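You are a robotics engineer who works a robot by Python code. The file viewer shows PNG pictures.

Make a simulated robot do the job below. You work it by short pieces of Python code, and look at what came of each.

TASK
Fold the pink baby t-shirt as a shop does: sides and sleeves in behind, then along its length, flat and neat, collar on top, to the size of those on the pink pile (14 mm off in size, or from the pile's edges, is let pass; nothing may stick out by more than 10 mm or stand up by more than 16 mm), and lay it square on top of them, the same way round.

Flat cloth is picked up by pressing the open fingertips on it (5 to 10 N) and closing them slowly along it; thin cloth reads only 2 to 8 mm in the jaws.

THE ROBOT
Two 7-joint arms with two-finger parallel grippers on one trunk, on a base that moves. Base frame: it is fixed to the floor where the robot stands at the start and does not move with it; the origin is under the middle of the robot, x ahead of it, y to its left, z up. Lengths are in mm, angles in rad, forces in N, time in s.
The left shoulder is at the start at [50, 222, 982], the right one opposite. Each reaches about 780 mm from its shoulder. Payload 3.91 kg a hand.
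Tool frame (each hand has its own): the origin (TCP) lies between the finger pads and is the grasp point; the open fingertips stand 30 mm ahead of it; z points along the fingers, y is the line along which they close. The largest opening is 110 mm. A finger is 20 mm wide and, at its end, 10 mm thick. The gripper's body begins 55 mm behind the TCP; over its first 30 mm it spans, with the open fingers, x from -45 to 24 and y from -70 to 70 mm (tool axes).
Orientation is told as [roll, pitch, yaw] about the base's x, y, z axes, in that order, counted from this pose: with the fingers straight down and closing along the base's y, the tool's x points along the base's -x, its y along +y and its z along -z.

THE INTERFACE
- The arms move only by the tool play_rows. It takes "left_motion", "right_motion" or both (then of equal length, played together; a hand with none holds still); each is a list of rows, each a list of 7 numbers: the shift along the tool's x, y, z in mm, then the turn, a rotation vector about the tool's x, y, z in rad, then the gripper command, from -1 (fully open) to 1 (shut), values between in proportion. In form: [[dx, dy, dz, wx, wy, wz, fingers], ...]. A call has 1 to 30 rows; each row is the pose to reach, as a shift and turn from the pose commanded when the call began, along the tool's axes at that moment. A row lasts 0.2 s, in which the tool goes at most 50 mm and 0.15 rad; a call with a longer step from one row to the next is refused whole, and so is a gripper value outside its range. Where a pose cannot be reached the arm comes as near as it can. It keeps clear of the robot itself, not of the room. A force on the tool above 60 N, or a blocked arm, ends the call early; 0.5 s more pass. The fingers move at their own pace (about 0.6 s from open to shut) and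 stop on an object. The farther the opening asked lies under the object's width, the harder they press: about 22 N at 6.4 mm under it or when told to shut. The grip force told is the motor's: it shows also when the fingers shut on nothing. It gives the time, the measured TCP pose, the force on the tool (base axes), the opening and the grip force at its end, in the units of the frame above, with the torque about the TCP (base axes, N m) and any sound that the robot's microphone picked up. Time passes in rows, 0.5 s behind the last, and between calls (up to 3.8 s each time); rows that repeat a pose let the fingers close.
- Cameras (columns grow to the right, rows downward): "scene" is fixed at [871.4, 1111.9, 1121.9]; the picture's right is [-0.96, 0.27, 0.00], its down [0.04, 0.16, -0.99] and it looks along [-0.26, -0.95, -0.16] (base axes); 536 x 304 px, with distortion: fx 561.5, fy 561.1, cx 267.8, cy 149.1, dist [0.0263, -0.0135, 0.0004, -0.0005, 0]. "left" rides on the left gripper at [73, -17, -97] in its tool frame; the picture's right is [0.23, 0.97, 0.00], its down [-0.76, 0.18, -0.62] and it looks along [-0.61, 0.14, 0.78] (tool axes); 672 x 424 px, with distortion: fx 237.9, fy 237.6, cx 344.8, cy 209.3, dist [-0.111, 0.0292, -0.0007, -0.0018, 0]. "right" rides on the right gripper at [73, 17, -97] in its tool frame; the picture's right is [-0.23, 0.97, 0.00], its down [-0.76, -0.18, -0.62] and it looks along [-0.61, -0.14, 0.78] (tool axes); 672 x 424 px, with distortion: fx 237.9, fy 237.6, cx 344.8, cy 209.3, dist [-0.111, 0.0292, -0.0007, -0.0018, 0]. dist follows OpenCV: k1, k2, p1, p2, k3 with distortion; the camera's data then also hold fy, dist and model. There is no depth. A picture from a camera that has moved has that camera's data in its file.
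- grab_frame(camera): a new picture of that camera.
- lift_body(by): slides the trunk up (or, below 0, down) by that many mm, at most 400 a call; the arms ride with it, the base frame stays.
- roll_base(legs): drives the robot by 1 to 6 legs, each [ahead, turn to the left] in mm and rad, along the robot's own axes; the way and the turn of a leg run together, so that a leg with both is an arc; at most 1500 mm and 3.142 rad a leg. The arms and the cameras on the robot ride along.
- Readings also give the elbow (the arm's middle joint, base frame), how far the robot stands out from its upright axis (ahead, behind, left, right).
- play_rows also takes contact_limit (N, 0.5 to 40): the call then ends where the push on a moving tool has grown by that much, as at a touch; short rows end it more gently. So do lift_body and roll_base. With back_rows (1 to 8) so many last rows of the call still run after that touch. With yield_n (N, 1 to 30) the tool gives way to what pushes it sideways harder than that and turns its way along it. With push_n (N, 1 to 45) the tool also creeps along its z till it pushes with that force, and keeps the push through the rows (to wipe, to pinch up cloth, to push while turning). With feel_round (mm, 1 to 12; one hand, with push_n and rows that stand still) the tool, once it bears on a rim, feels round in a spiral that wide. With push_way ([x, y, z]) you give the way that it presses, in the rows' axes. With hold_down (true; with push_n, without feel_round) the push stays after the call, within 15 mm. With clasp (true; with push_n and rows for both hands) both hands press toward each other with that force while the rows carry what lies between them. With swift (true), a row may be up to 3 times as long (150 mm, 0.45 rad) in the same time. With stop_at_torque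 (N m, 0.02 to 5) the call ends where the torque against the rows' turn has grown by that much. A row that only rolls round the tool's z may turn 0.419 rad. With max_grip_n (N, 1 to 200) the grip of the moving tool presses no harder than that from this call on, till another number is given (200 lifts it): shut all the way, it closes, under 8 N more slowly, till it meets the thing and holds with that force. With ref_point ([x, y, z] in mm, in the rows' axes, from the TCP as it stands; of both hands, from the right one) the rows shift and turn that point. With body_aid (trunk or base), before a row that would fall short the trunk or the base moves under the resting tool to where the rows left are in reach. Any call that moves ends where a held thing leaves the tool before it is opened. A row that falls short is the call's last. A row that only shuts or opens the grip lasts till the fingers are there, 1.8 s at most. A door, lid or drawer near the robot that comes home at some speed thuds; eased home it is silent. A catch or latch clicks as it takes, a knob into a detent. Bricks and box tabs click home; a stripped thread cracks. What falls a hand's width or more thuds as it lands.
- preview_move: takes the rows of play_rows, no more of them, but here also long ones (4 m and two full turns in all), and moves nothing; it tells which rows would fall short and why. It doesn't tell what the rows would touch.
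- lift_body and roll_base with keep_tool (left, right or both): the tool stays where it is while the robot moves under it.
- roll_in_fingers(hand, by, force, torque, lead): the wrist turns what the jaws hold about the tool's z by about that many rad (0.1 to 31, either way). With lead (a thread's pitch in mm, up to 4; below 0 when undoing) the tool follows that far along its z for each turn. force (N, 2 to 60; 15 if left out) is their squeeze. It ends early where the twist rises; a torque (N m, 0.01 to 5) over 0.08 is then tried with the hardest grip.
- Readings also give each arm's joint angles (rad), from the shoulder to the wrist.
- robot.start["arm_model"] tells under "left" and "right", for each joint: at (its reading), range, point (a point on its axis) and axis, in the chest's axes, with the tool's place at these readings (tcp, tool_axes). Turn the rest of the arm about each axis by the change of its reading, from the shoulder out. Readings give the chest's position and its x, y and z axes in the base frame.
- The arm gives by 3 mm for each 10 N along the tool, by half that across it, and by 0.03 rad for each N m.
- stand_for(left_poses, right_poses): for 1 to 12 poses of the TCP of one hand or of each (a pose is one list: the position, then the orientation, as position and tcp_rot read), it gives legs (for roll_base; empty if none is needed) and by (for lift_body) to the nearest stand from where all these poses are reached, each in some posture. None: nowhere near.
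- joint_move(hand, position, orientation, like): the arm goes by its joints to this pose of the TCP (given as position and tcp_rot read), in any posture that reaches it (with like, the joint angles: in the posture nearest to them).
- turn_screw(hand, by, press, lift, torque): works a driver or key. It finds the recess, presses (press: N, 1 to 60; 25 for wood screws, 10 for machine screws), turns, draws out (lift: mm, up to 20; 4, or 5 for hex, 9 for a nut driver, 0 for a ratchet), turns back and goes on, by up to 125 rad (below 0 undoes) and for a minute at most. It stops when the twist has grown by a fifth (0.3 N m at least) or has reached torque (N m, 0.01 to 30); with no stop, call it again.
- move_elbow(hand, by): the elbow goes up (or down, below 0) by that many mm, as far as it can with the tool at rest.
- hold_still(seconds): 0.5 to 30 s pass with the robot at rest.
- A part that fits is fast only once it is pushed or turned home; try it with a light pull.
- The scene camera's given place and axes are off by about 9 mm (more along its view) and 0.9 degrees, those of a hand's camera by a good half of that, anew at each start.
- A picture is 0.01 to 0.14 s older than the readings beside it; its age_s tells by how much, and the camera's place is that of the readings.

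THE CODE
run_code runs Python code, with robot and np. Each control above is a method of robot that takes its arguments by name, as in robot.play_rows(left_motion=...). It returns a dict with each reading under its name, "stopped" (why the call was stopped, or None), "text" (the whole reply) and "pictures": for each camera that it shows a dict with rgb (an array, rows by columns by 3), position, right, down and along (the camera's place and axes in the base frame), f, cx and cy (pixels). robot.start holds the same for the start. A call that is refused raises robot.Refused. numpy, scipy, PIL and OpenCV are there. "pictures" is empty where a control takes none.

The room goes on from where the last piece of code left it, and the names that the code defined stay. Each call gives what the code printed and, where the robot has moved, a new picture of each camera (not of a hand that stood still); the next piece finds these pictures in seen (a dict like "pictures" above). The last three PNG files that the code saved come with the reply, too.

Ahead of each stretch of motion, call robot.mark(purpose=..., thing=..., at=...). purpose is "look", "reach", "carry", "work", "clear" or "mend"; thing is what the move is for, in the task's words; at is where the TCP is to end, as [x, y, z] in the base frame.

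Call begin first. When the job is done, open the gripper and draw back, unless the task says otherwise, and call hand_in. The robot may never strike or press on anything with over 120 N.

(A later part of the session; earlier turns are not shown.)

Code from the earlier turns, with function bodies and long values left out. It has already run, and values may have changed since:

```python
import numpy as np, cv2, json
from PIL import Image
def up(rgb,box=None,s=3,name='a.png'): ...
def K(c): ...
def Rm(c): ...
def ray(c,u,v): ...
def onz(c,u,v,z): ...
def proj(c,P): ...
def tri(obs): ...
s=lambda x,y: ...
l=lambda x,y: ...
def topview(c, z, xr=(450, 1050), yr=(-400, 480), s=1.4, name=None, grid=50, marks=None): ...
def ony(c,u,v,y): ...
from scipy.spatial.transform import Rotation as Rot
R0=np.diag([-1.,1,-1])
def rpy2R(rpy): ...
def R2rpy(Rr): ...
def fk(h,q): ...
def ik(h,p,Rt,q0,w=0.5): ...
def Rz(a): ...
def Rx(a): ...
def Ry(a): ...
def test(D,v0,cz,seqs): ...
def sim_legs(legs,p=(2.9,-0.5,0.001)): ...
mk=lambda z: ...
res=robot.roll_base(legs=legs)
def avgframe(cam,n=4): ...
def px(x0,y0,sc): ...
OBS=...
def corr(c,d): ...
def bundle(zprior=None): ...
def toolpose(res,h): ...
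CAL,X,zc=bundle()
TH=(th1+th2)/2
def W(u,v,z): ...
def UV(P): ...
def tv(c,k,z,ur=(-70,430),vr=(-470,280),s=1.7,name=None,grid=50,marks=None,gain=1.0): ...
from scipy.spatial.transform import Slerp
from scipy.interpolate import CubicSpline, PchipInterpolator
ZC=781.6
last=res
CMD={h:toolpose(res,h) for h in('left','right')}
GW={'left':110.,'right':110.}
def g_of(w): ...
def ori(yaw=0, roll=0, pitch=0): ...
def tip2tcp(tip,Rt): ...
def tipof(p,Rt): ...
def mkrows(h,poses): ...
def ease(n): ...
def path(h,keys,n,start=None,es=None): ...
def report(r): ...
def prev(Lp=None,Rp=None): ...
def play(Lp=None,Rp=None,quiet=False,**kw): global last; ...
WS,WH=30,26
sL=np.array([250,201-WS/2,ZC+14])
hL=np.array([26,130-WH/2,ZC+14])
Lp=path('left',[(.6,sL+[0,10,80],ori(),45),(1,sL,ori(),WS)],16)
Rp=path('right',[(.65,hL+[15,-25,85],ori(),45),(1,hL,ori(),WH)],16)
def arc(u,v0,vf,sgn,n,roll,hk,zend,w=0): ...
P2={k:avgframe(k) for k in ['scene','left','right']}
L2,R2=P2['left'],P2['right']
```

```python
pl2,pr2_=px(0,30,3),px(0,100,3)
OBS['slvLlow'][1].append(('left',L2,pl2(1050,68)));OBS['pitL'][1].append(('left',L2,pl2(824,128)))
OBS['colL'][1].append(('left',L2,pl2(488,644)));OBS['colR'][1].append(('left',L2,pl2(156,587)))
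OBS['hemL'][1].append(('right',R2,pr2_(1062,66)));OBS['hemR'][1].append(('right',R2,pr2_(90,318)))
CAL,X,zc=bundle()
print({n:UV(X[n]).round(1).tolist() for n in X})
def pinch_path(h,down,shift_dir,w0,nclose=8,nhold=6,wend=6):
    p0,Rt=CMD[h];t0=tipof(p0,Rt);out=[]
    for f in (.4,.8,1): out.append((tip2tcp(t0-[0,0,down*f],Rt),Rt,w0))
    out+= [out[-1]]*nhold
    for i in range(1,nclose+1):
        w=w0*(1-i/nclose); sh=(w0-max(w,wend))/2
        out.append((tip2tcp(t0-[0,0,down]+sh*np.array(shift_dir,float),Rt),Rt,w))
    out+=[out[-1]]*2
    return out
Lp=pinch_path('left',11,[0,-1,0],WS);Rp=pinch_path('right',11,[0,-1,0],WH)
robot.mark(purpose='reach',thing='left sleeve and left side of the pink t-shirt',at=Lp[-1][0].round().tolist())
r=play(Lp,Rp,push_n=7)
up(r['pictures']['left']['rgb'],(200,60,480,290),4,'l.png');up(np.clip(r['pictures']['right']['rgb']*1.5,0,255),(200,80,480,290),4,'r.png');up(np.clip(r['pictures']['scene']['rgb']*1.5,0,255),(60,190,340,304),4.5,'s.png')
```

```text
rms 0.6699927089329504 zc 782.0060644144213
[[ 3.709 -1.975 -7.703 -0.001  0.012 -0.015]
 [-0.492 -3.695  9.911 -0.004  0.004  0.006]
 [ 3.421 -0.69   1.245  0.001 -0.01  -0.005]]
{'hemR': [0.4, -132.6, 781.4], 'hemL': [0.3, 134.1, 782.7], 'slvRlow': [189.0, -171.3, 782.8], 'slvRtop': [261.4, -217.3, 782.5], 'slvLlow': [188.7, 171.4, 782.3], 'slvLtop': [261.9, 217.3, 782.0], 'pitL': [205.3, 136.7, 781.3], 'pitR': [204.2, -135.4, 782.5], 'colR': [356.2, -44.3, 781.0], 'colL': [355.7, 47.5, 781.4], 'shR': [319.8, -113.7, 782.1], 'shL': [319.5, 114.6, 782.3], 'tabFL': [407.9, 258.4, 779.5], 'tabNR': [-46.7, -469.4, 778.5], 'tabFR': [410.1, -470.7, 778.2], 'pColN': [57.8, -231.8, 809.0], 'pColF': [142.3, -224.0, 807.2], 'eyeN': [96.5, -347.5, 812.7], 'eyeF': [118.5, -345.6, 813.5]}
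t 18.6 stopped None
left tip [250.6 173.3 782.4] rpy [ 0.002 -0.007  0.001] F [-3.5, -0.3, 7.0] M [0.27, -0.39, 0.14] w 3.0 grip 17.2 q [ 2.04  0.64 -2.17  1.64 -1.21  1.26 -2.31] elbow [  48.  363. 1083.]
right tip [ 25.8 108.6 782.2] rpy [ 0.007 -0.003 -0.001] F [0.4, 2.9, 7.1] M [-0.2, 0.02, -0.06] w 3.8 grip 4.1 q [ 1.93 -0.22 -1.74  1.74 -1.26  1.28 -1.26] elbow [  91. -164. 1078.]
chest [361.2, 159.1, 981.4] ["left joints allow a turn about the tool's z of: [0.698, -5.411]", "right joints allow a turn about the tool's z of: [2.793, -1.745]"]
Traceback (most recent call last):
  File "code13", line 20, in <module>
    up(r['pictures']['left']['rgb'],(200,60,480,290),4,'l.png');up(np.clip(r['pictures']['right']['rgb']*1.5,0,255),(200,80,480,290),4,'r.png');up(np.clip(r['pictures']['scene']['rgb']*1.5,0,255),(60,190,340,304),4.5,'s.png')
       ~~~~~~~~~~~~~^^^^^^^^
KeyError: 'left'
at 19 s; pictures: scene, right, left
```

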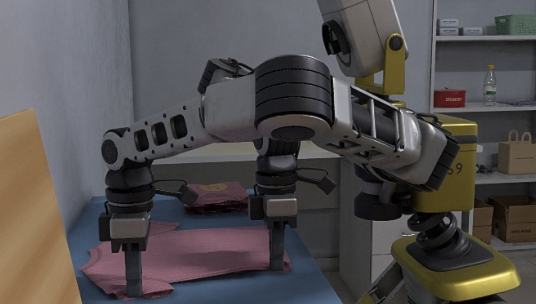

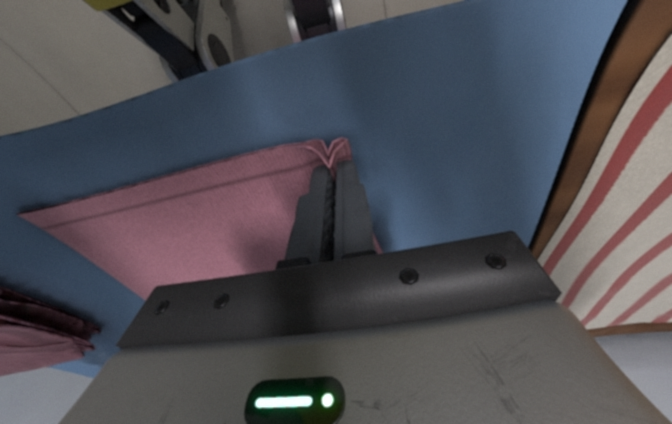

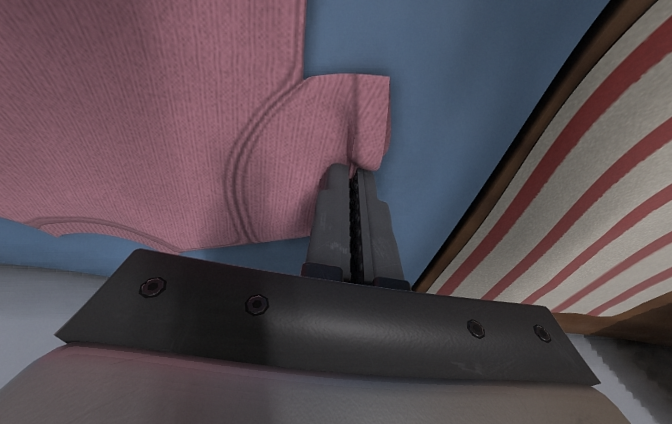

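```python
def look(lbox=(200,40,480,290),rbox=(200,80,480,290),sbox=(60,190,340,304),sc=4):
    global PP
    PP={k:avgframe(k,3) for k in ['scene','left','right']}
    up(np.clip(PP['left']['rgb']*1.2,0,255),lbox,sc,'l.png');up(np.clip(PP['right']['rgb']*1.5,0,255),rbox,sc,'r.png');up(np.clip(PP['scene']['rgb']*1.5,0,255),sbox,4.5,'s.png')
look(lbox=(280,60,420,220),rbox=(270,110,400,220),sc=7)
```

```text
at 19 s; pictures: l.png, r.png, s.png
```

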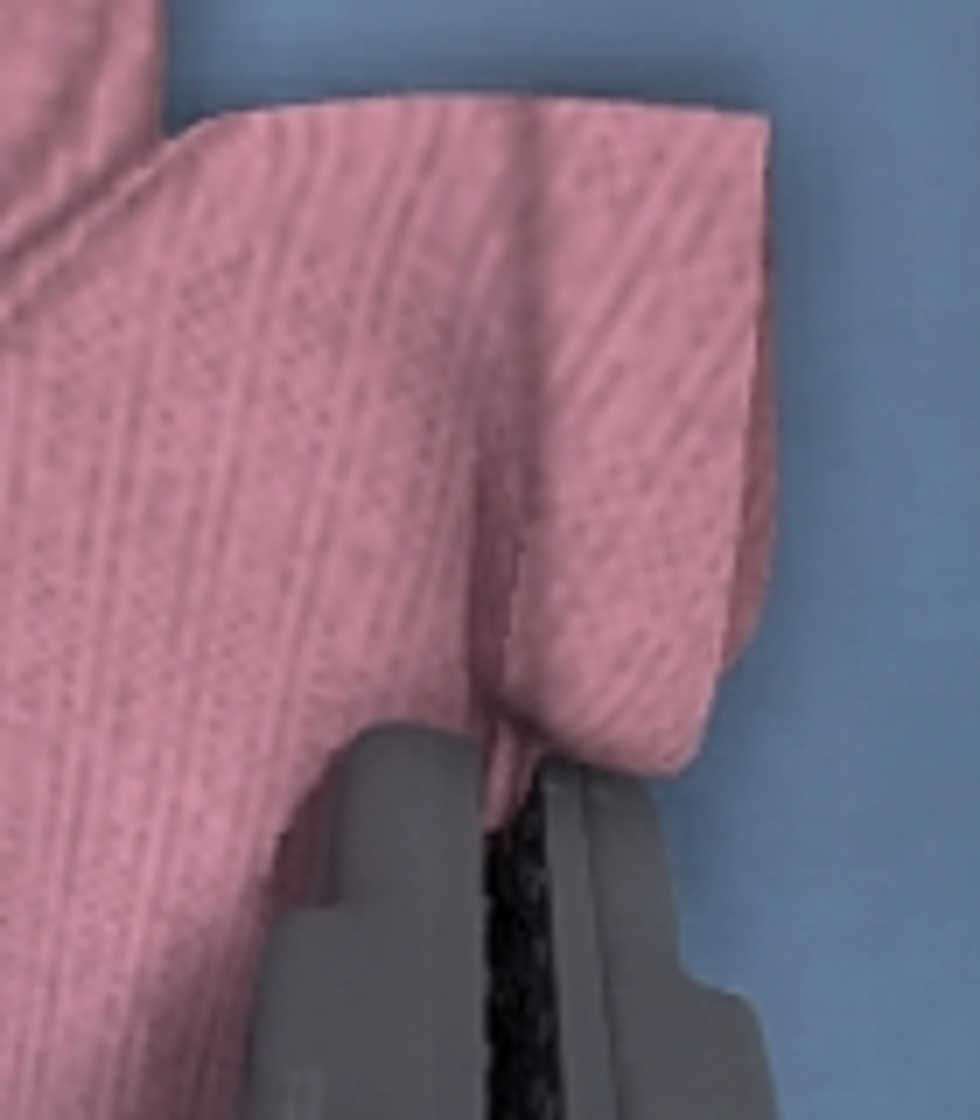

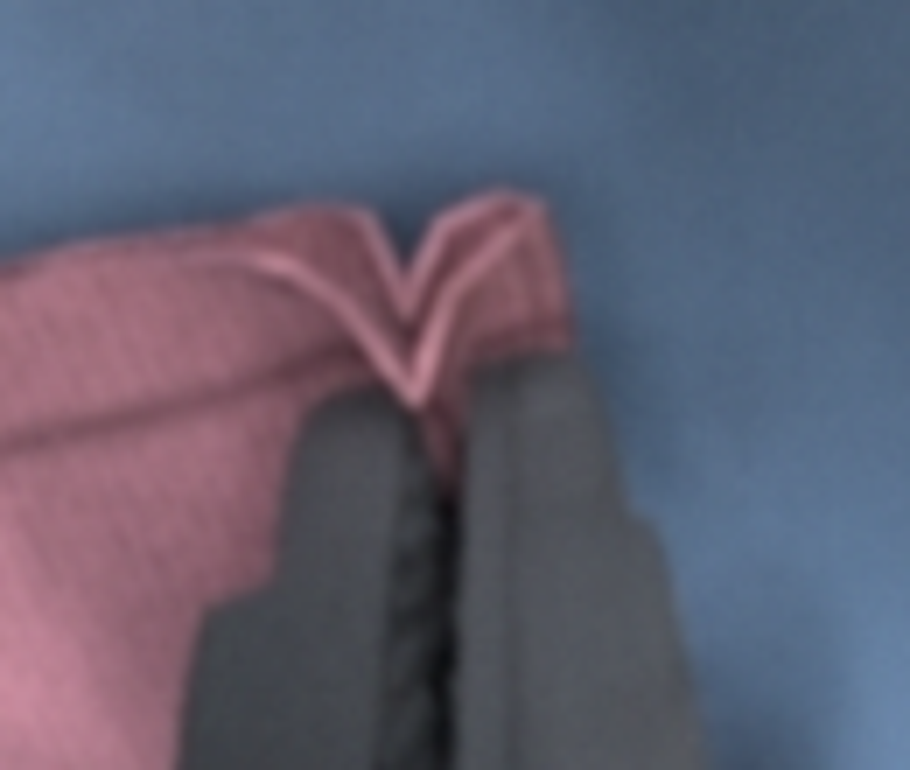

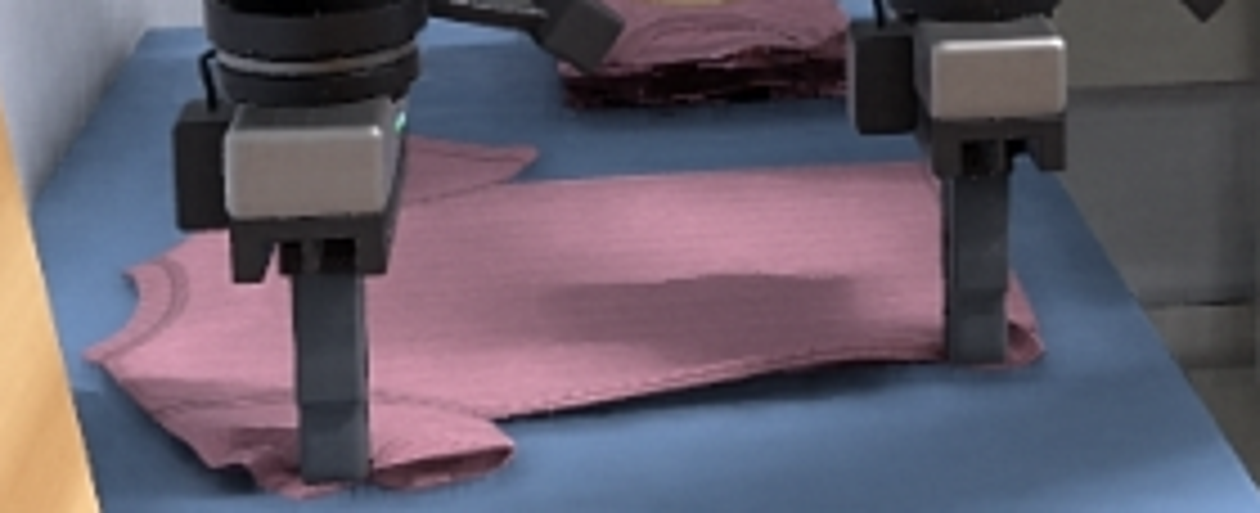

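```python
def arc2(h,vend,n,roll,hmax,zend,uend=None,w=0):
    t0=tipof(*CMD[h]);out=[];sgn=np.sign(t0[1]-vend);uend=t0[0] if uend is None else uend
    for t in ease(n):
        a=np.pi*t;f=(1-np.cos(a))/2
        tip=[t0[0]+(uend-t0[0])*f,t0[1]+(vend-t0[1])*f,t0[2]+hmax*np.sin(a)+(zend-t0[2])*t]
        Rt=ori(roll=sgn*roll*t);out.append((tip2tcp(tip,Rt),Rt,w))
    return out
Lp=arc2('left',-17,18,.38,76,798,uend=250);Rp=arc2('right',48,18,.55,24,797,uend=26)
robot.mark(purpose='work',thing='fold the left side and sleeve of the pink t-shirt in',at=Lp[-1][0].round().tolist())
r=play(Lp,Rp)
look(lbox=(100,0,560,290),rbox=(100,40,560,290),sc=2.8)
```

```text
t 22.4 stopped None
left tip [249.1 -16.7 794.1] rpy [ 0.375  0.005 -0.003] F [-0.6, -1.9, 1.3] M [0.19, -0.33, -0.01] w 2.9 grip 16.4 q [ 1.95 -0.17 -2.14  1.1  -1.1   1.57 -2.08] elbow [  95.  133. 1080.]
right tip [ 25.8  46.8 795. ] rpy [0.538 0.005 0.003] F [0.3, 1.7, -0.5] M [-0.29, 0.16, -0.11] w 3.4 grip 2.2 q [ 1.81  0.38 -1.76  2.31 -1.69  0.85 -1.14] elbow [  99. -339. 1044.]
chest [361.9, 159.3, 981.7] ["left joints allow a turn about the tool's z of: [0.873, -5.236]", "right joints allow a turn about the tool's z of: [4.189, -1.92]"]
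at 23 s; pictures: scene, right, left, l.png, r.png, s.png
```

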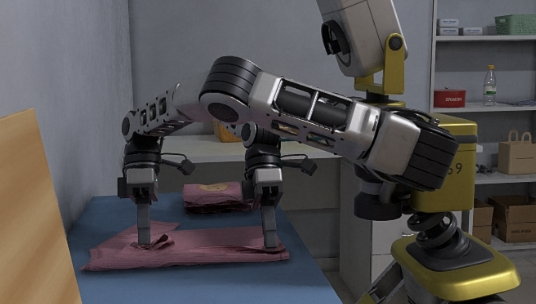

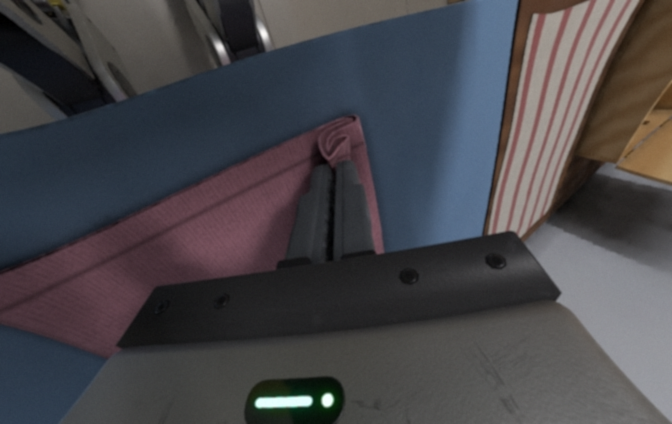

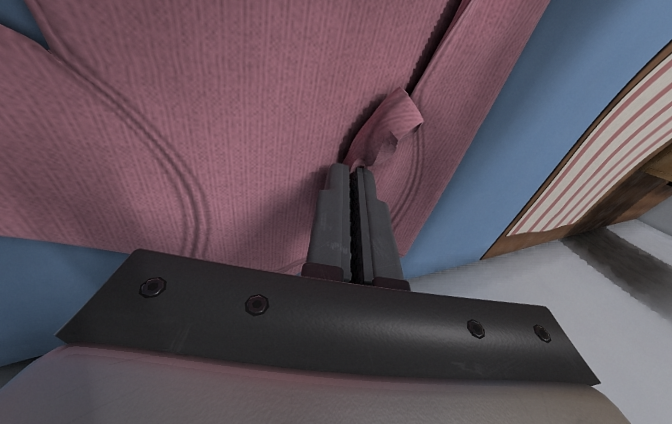

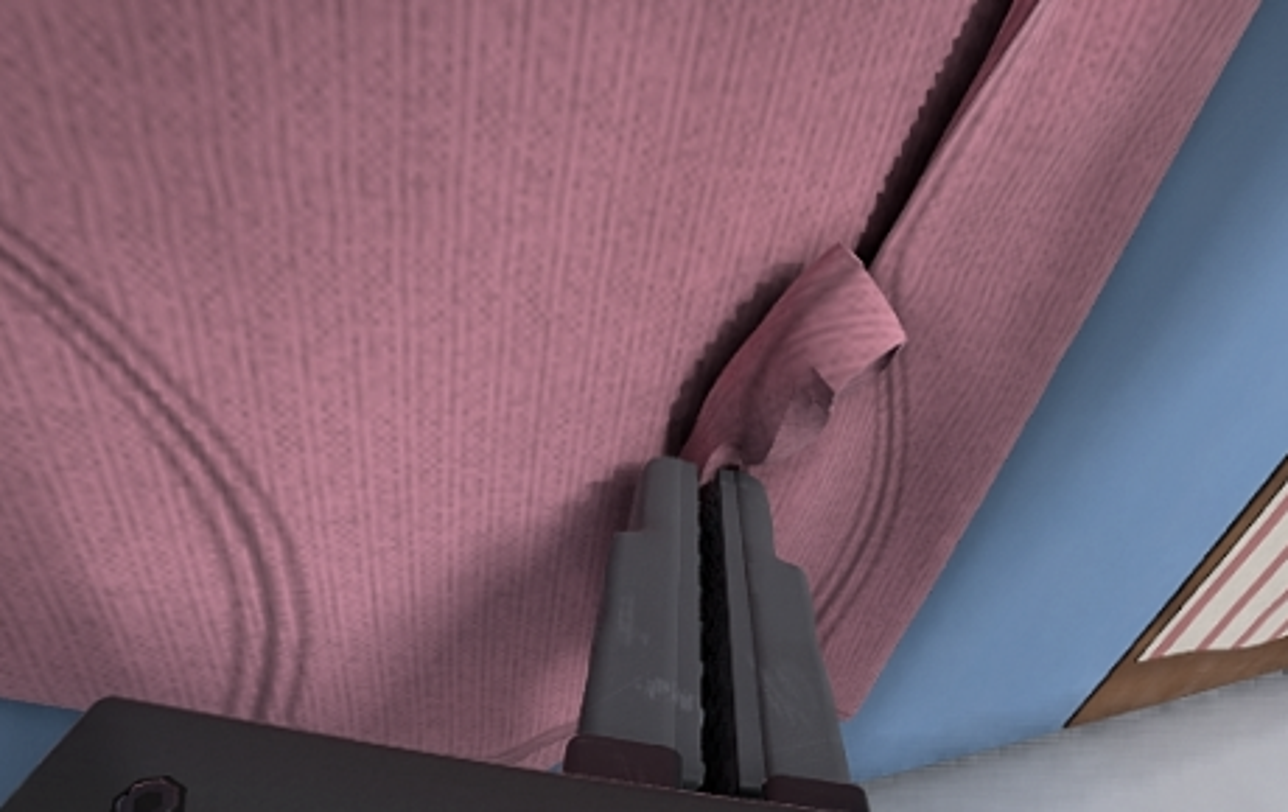

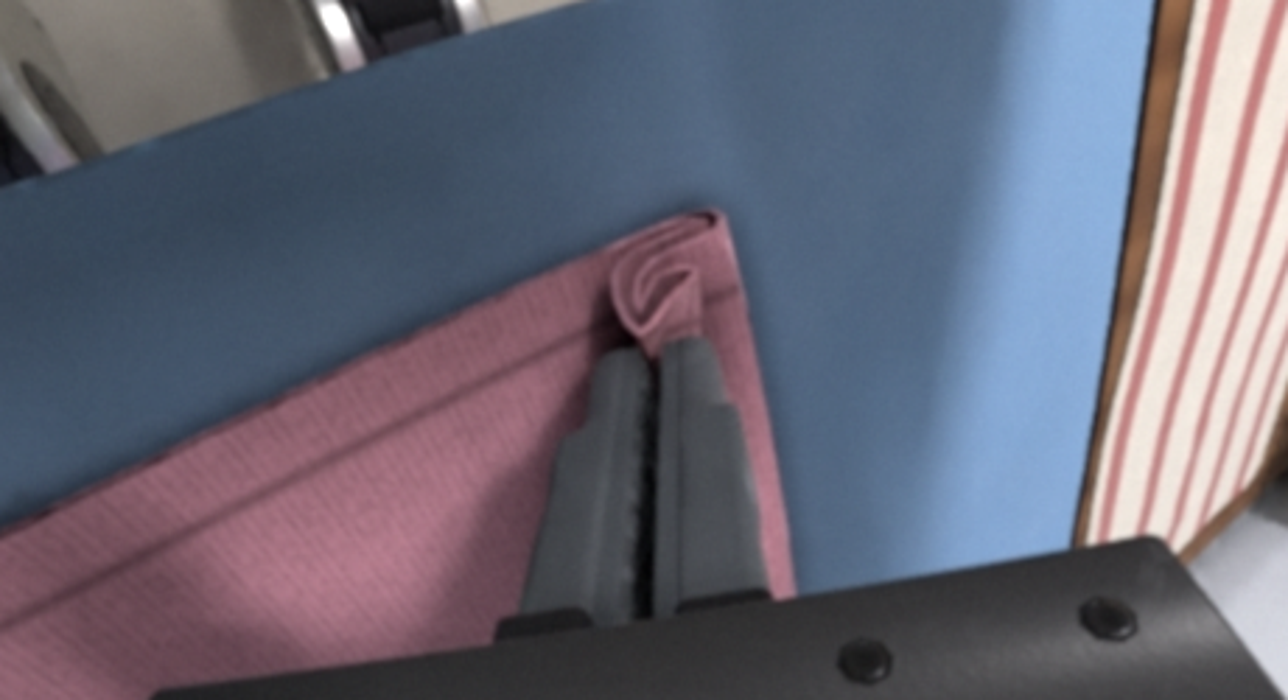

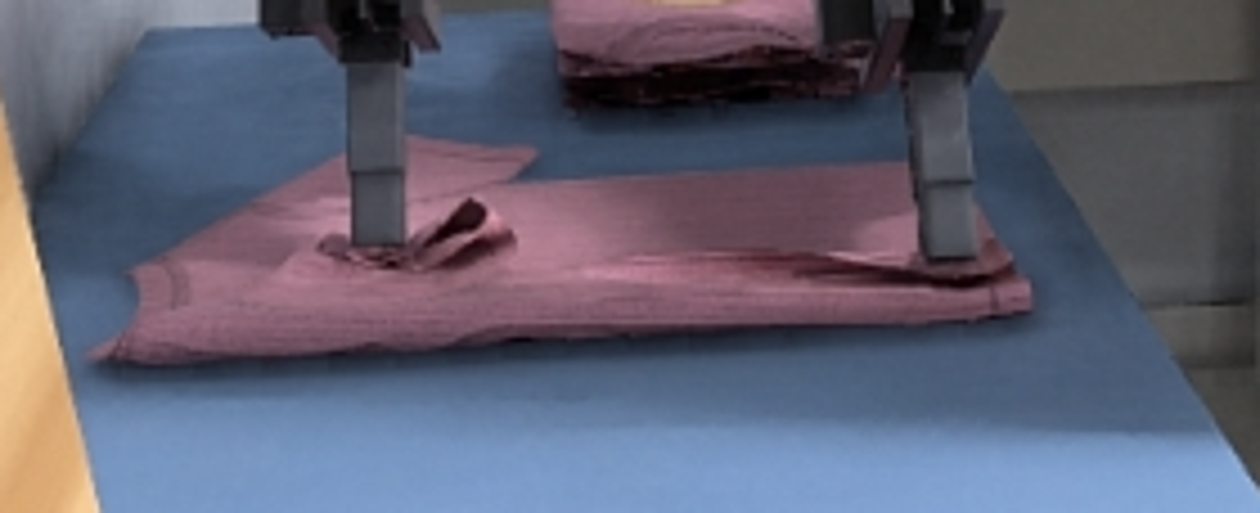

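```python
def sync():
    for h in('left','right'): CMD[h]=toolpose(last,h)
sync()
tv(PP['left'],'left',786,ur=(100,380),vr=(-200,140),s=3,grid=25,name='l.png',gain=1.3)
tv(PP['right'],'right',786,ur=(-30,120),vr=(-160,140),s=4,grid=25,name='r.png',gain=1.6)
tv(PP['scene'],'scene',784,ur=(-30,380),vr=(-240,140),s=2,grid=25,name='s.png',gain=1.6)
```

```text
at 23 s; pictures: l.png, r.png, s.png
```

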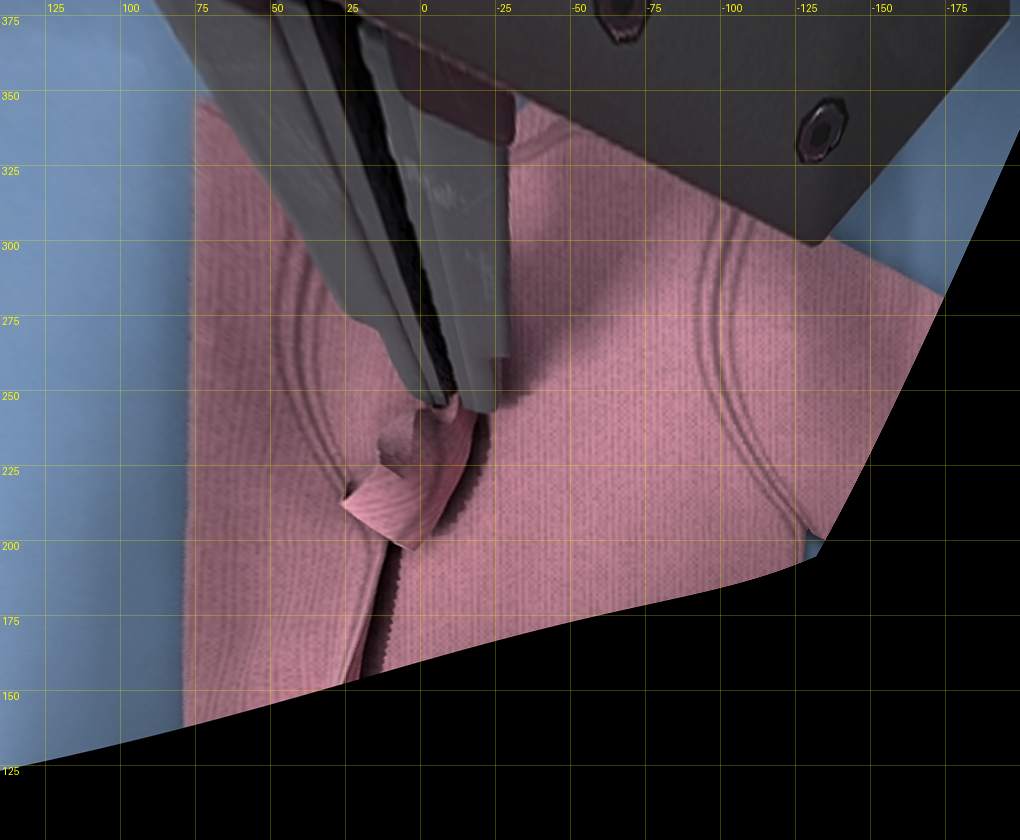

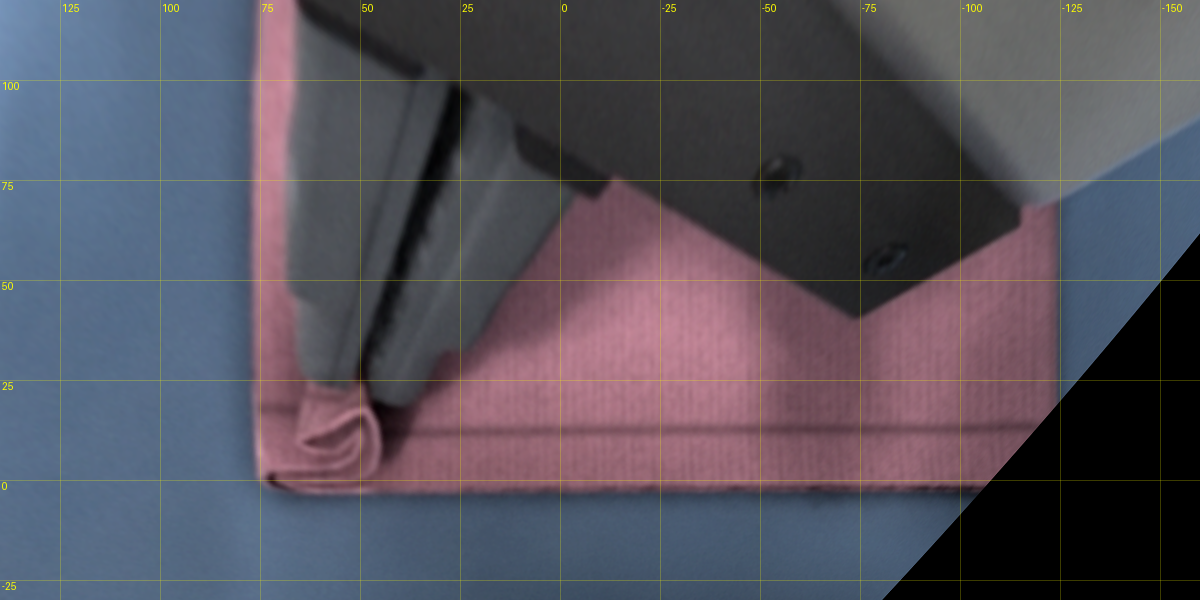

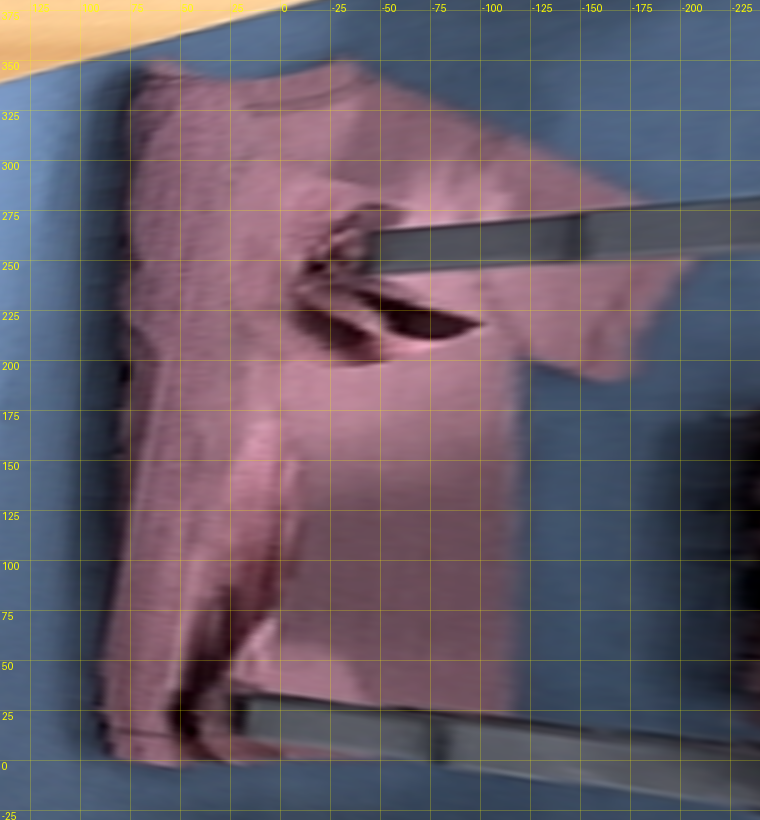

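```python
def rel_path(h,d,w,n,Rend=None):
    t0=tipof(*CMD[h]);Rt=CMD[h][1]
    return path(h,[(1,t0+np.array(d,float),Rt if Rend is None else Rend,w)],n,start=(t0,Rt,max(GW[h],4)))
Lp=rel_path('left',[0,-14,5],28,6);Rp=rel_path('right',[0,-12,4],24,6)
robot.mark(purpose='clear',thing='left side and sleeve of the pink t-shirt',at=Lp[-1][0].round().tolist())
r=play(Lp,Rp)
look(lbox=(100,0,560,290),rbox=(100,40,560,290),sc=2.8)
```

```text
t 24.2 stopped None
left tip [249.7 -30.9 799.4] rpy [ 0.375  0.005 -0.001] F [0.0, -0.6, -1.1] M [0.15, 0.0, -0.11] w 26.6 grip 0.0 q [ 1.94 -0.21 -2.13  1.03 -1.09  1.6  -2.09] elbow [  93.  120. 1076.]
right tip [ 26.5  34.8 798.2] rpy [ 0.545  0.002 -0.004] F [-1.0, 0.2, -1.1] M [0.12, 0.04, -0.05] w 22.7 grip 0.0 q [ 1.82  0.43 -1.76  2.34 -1.68  0.84 -1.16] elbow [  93. -354. 1047.]
chest [361.9, 159.2, 981.5] ["left joints allow a turn about the tool's z of: [0.873, -2.967]", "right joints allow a turn about the tool's z of: [4.189, -1.745]"]
at 24 s; pictures: scene, right, left, l.png, r.png, s.png
```

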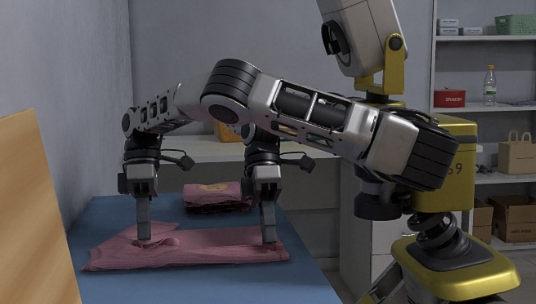

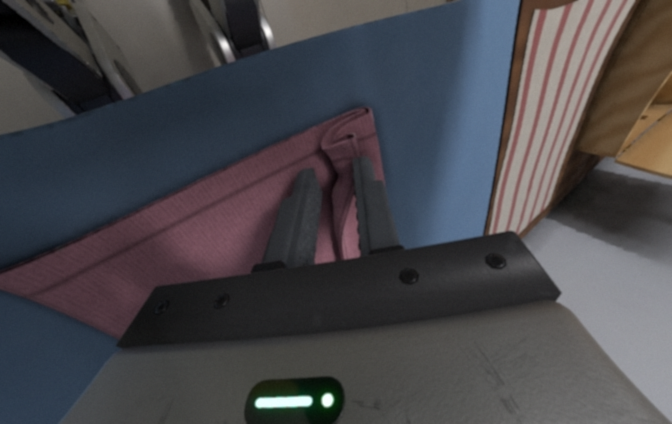

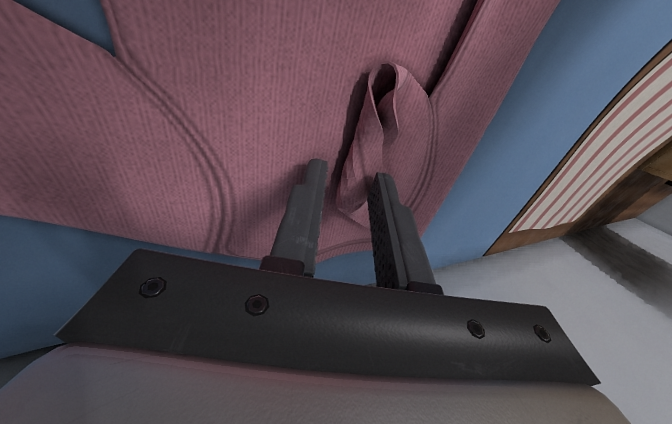

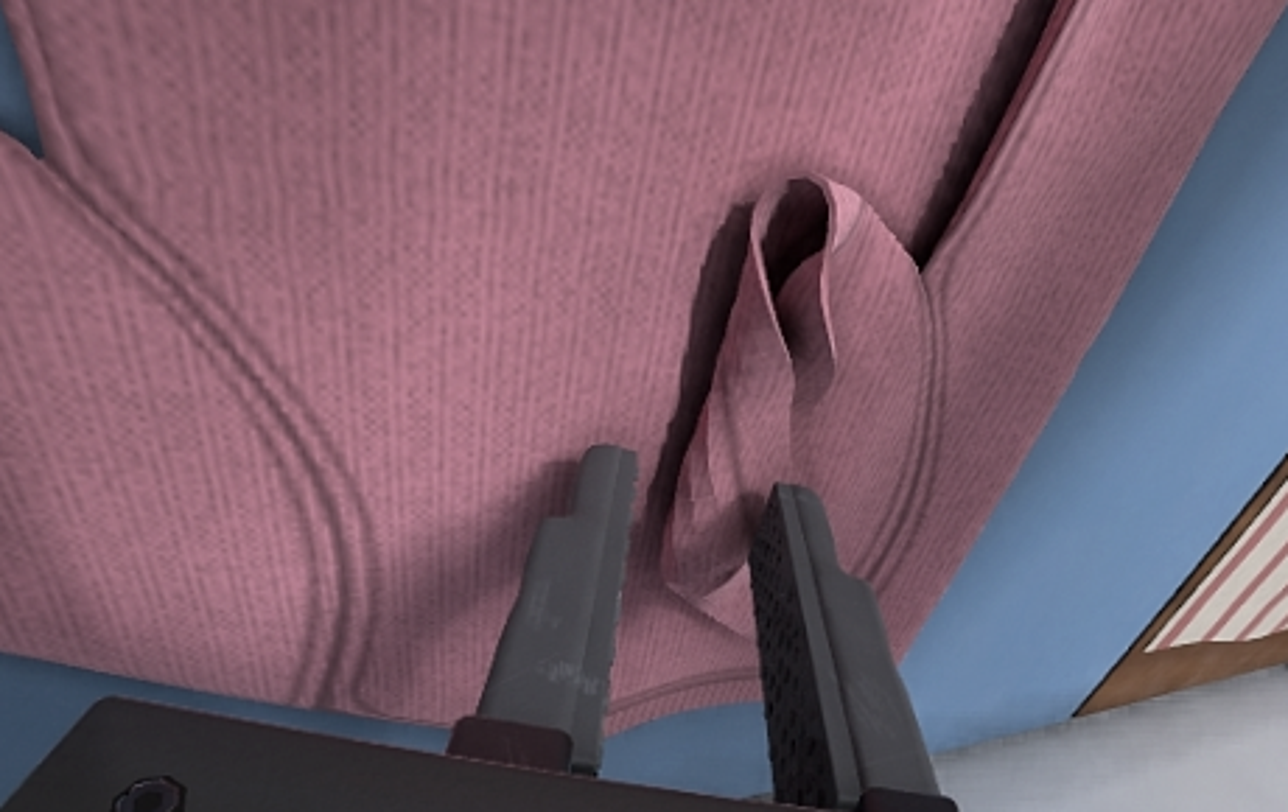

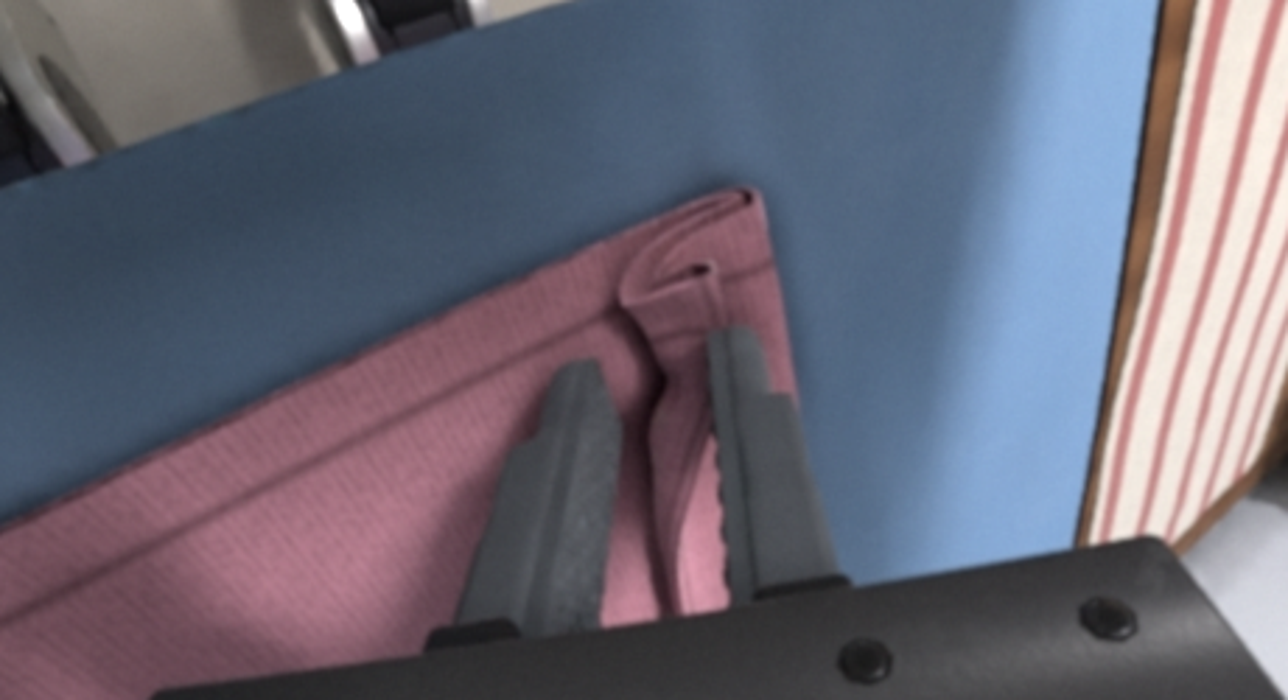

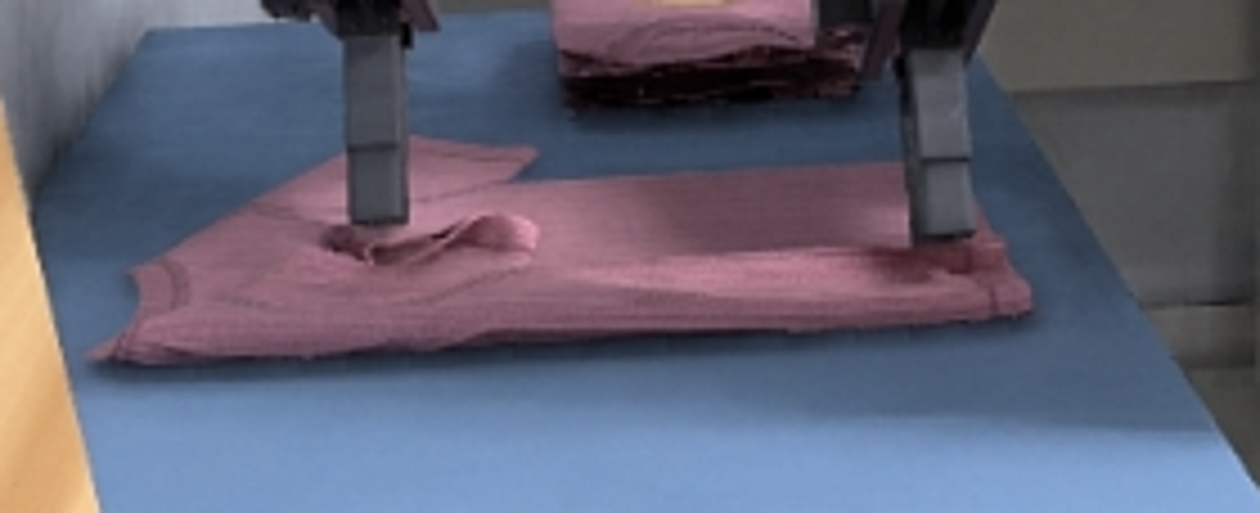

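```python
def T(*obs):
    P,e=tri([(corr(PP[k],CAL[k]),*uv) for k,uv in obs]);return UV(P).round(1),e
def Z(k,uv,z): return UV(onz(corr(PP[k],CAL[k]),*uv,z)).round(1)
def PJ(k,uvz): return proj(corr(PP[k],CAL[k]),W(*uvz))[0].round(1)
PP={k:avgframe(k,8) for k in ['scene','left','right']}
up(np.clip(PP['left']['rgb']*1.2,0,255),(310,50,450,240),6,'l.png');up(np.clip(PP['right']['rgb']*1.5,0,255),(290,95,400,270),6,'r.png')
a=Image.fromarray(np.clip(PP['scene']['rgb']*1.7,0,255).astype(np.uint8))
I=Image.new('RGB',(1200,1000));I.paste(a.crop((110,222,210,262)).resize((1200,480),Image.BICUBIC),(0,0));I.paste(a.crop((200,226,300,266)).resize((1200,480),Image.BICUBIC),(0,500));I.save('s.png')
```

```text
at 24 s; pictures: l.png, r.png, s.png
```

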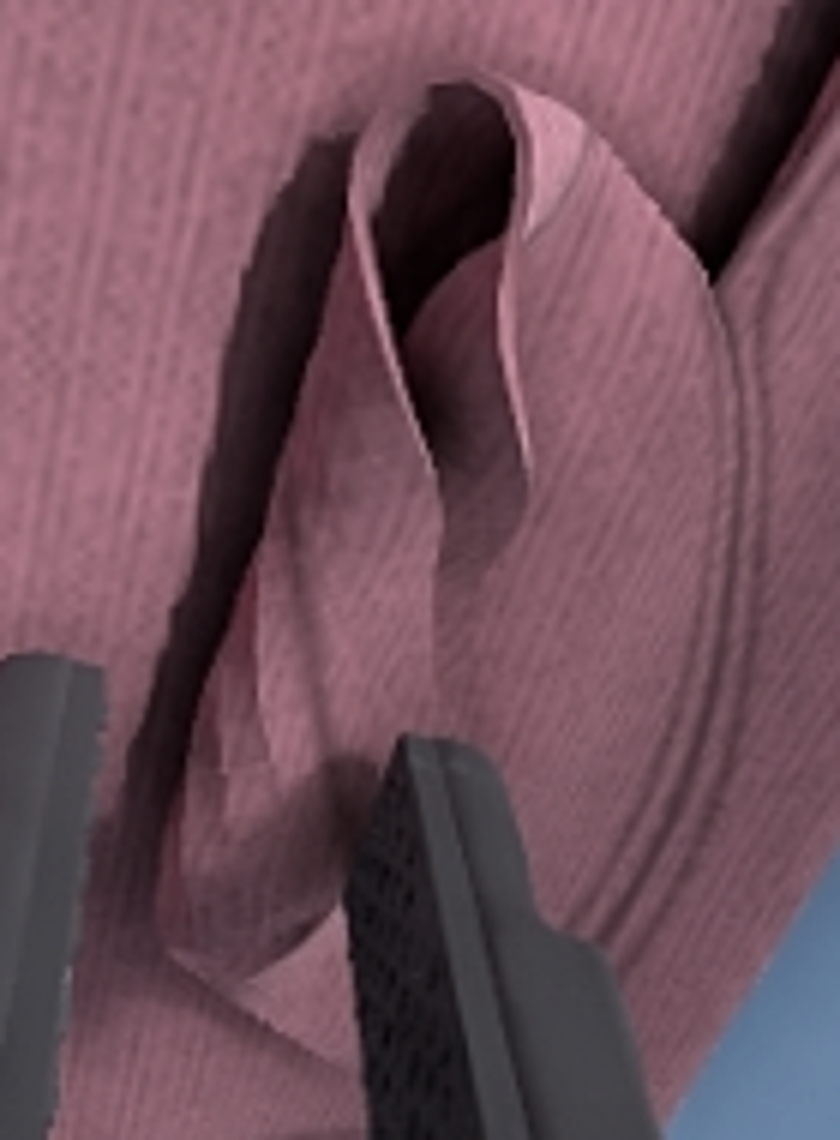

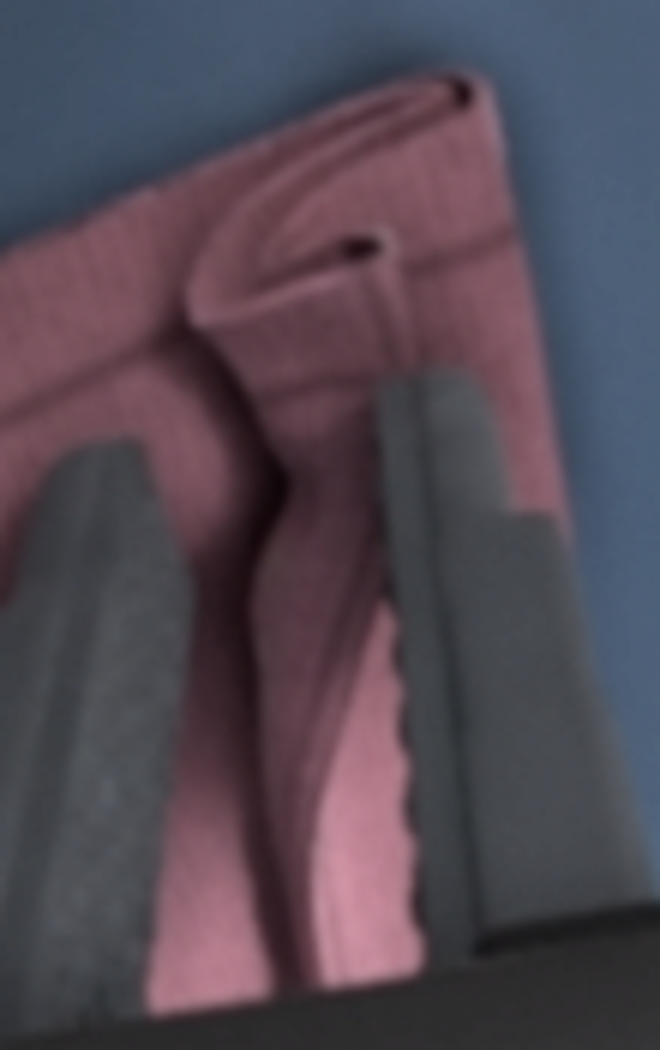

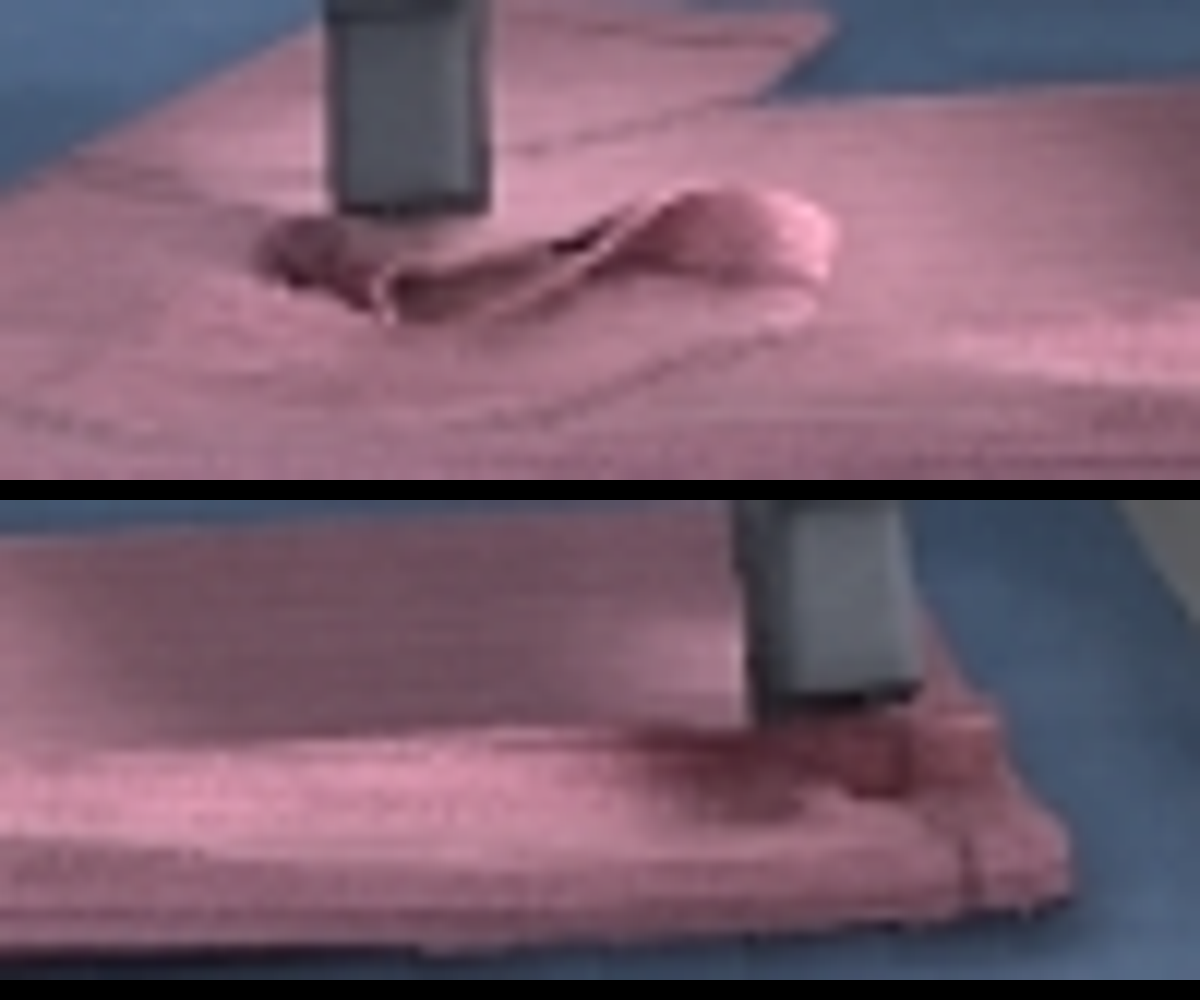

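```python
a=px(310,50,6);b=px(290,95,6);s1=px(110,222,12);s2=lambda x,y:px(200,226,12)(x,y-500)
print('hem tail corner',T(('right',b(388,238)),('scene',s2(992,722))))
print('hem fold corner',T(('right',b(490,88)),('scene',s2(1068,860))))
print('cuff low',T(('left',a(470,70)),('scene',s1(835,230))))
print('cuff edge high',T(('left',a(505,300)),('scene',s1(690,190))))
print('crest top edge',T(('left',a(160,945)),('scene',s1(255,255))))
print('armpit',T(('left',a(712,282)),('scene',s1(815,320))))
for z in (788,792,796,800):
    print(z,'sleeve tail edge',Z('left',a(438,500),z),Z('left',a(432,720),z),'crest',Z('left',a(255,570),z),'| hem crest',Z('right',b(190,305),z),Z('right',b(285,485),z),Z('right',b(250,610),z),'edge',Z('right',b(415,360),z),Z('right',b(320,800),z))
    print('   scene tail tip',Z('scene',s1(380,290),z))
for h in('left','right'):
    p,Rt=toolpose(last,h);w=last[h+'_gripper_width']
    for y in(-w/2,w/2):
        t_=UV(p+Rt@np.array([0,y,30]));print(h,t_.round(1),PJ('scene',t_),(PJ('scene',t_)-([110,222] if h=='left' else [200,226-500/12])+.5)*12)
```

```text
hem tail corner (array([  6.6,  52.5, 799.5]), [[0.1, 0.8], [0.2, 0.1]])
hem fold corner (array([  0.6,  76. , 786.5]), [[-0.1, -0.7], [-0.2, -0.0]])
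cuff low (array([187.2, -23.8, 792.6]), [[-0.0, 0.2], [0.0, -0.0]])
cuff edge high (array([205.4, -19.4, 801.2]), [[-1.7, 7.2], [1.9, 0.2]])
crest top edge (array([275. , -30.4, 792.5]), [[0.0, -0.4], [-0.1, -0.1]])
armpit (array([194.4,   9.1, 790.3]), [[2.6, -8.3], [-2.5, -0.2]])
788 sleeve tail edge [224.1 -10.8 788. ] [249.   -2.2 788. ] crest [232.8 -28.4 788. ] | hem crest [  8.7  35.2 788. ] [ 32.4  39.6 788. ] [ 44.9  31.1 788. ] edge [ 25.8  58.9 788. ] [ 76.  32. 788.]
   scene tail tip [255.9 -22.9 788. ]
792 sleeve tail edge [222.6 -13.6 792. ] [246.6  -5.3 792. ] crest [230.9 -30.6 792. ] | hem crest [  7.   33.7 792. ] [ 30.   37.9 792. ] [ 42.1  29.7 792. ] edge [ 23.6  56.7 792. ] [ 72.2  30.6 792. ]
   scene tail tip [254.8 -10.9 792. ]
796 sleeve tail edge [221.1 -16.3 796. ] [244.2  -8.4 796. ] crest [229.1 -32.7 796. ] | hem crest [  5.3  32.3 796. ] [ 27.6  36.3 796. ] [ 39.3  28.4 796. ] edge [ 21.4  54.5 796. ] [ 68.4  29.2 796. ]
   scene tail tip [253.7   1.1 796. ]
800 sleeve tail edge [219.6 -19.1 800. ] [241.8 -11.5 800. ] crest [227.3 -34.9 800. ] | hem crest [  3.6  30.8 800. ] [ 25.1  34.7 800. ] [ 36.5  27.  800. ] edge [ 19.2  52.3 800. ] [ 64.7  27.8 800. ]
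   scene tail tip [252.6  13.1 800. ]
left [249.6 -43.3 794.5] [145.3 238.6] [429.6 205.2]
left [249.7 -18.5 804.3] [144.  237.7] [414.  194.4]
right [ 26.5  25.1 792.4] [269.1 243.7] [835.2 718.4]
right [ 26.6  44.5 804.1] [270.5 240.8] [852.  683.6]
at 24 s; pictures: none, as the robot has not moved
```

```python
def padkey(f,edge,Rt,w,side):
    # centre of the fingertips when the pad edge of one finger (side=+1: tool +y) is at 'edge'
    yv=Rz(-TH)@Rt[:,1]
    return (f,np.array(edge,float)-side*yv*w/2,Rt,w)
sync()
Rm_=ori(roll=-.25)
def seq(h,segs):
    out=[];start=None
    for keys,n in segs:
        pp=path(h,keys,n,start=start);out+=pp
        start=(tipof(pp[-1][0],pp[-1][1]),pp[-1][1],pp[-1][2])
    return out
Lp=seq('left',[([padkey(.7,[243,4,807],ori(roll=-.15),44,1),padkey(1,[243,5,791],Rm_,46,1)],11),([padkey(.85,[243,-68,790],Rm_,46,1),padkey(1,[243,-80,800],Rm_,46,1)],15)])
Rp=seq('right',[([padkey(.7,[22,62,807],ori(roll=-.1),44,1),padkey(1,[22,63,791],Rm_,46,1)],11),([padkey(.85,[22,10,790],Rm_,46,1),padkey(1,[22,0,800],Rm_,46,1)],15)])
for h,pp in(('left',Lp),('right',Rp)):
    print([ (UV(p+Rt@np.array([0,w/2,30]))[1:].round(0).tolist(),UV(p+Rt@np.array([0,-w/2,30]))[2].round(0)) for p,Rt,w in pp[:12]])
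    rr=np.array(mkrows(h,pp));print(np.abs(np.diff(np.r_[[np.zeros(7)],rr][:,3:6],axis=0)).max())
prev(Lp,Rp)
```

```text
[([-17.0, 805.0], np.float64(795.0)), ([-14.0, 808.0], np.float64(798.0)), ([-10.0, 810.0], np.float64(802.0)), ([-6.0, 811.0], np.float64(806.0)), ([-1.0, 811.0], np.float64(809.0)), ([2.0, 809.0], np.float64(811.0)), ([4.0, 807.0], np.float64(814.0)), ([5.0, 803.0], np.float64(812.0)), ([5.0, 797.0], np.float64(807.0)), ([5.0, 793.0], np.float64(804.0)), ([5.0, 791.0], np.float64(802.0)), ([4.0, 791.0], np.float64(802.0))]
0.10199112804555344
[([46.0, 805.0], np.float64(793.0)), ([48.0, 808.0], np.float64(796.0)), ([50.0, 810.0], np.float64(799.0)), ([53.0, 811.0], np.float64(803.0)), ([57.0, 811.0], np.float64(806.0)), ([60.0, 810.0], np.float64(809.0)), ([62.0, 807.0], np.float64(811.0)), ([63.0, 803.0], np.float64(810.0)), ([63.0, 797.0], np.float64(806.0)), ([63.0, 793.0], np.float64(803.0)), ([63.0, 791.0], np.float64(802.0)), ([62.0, 791.0], np.float64(802.0))]
0.1253037461523141
every row is in reach
at 24 s; pictures: scene
```

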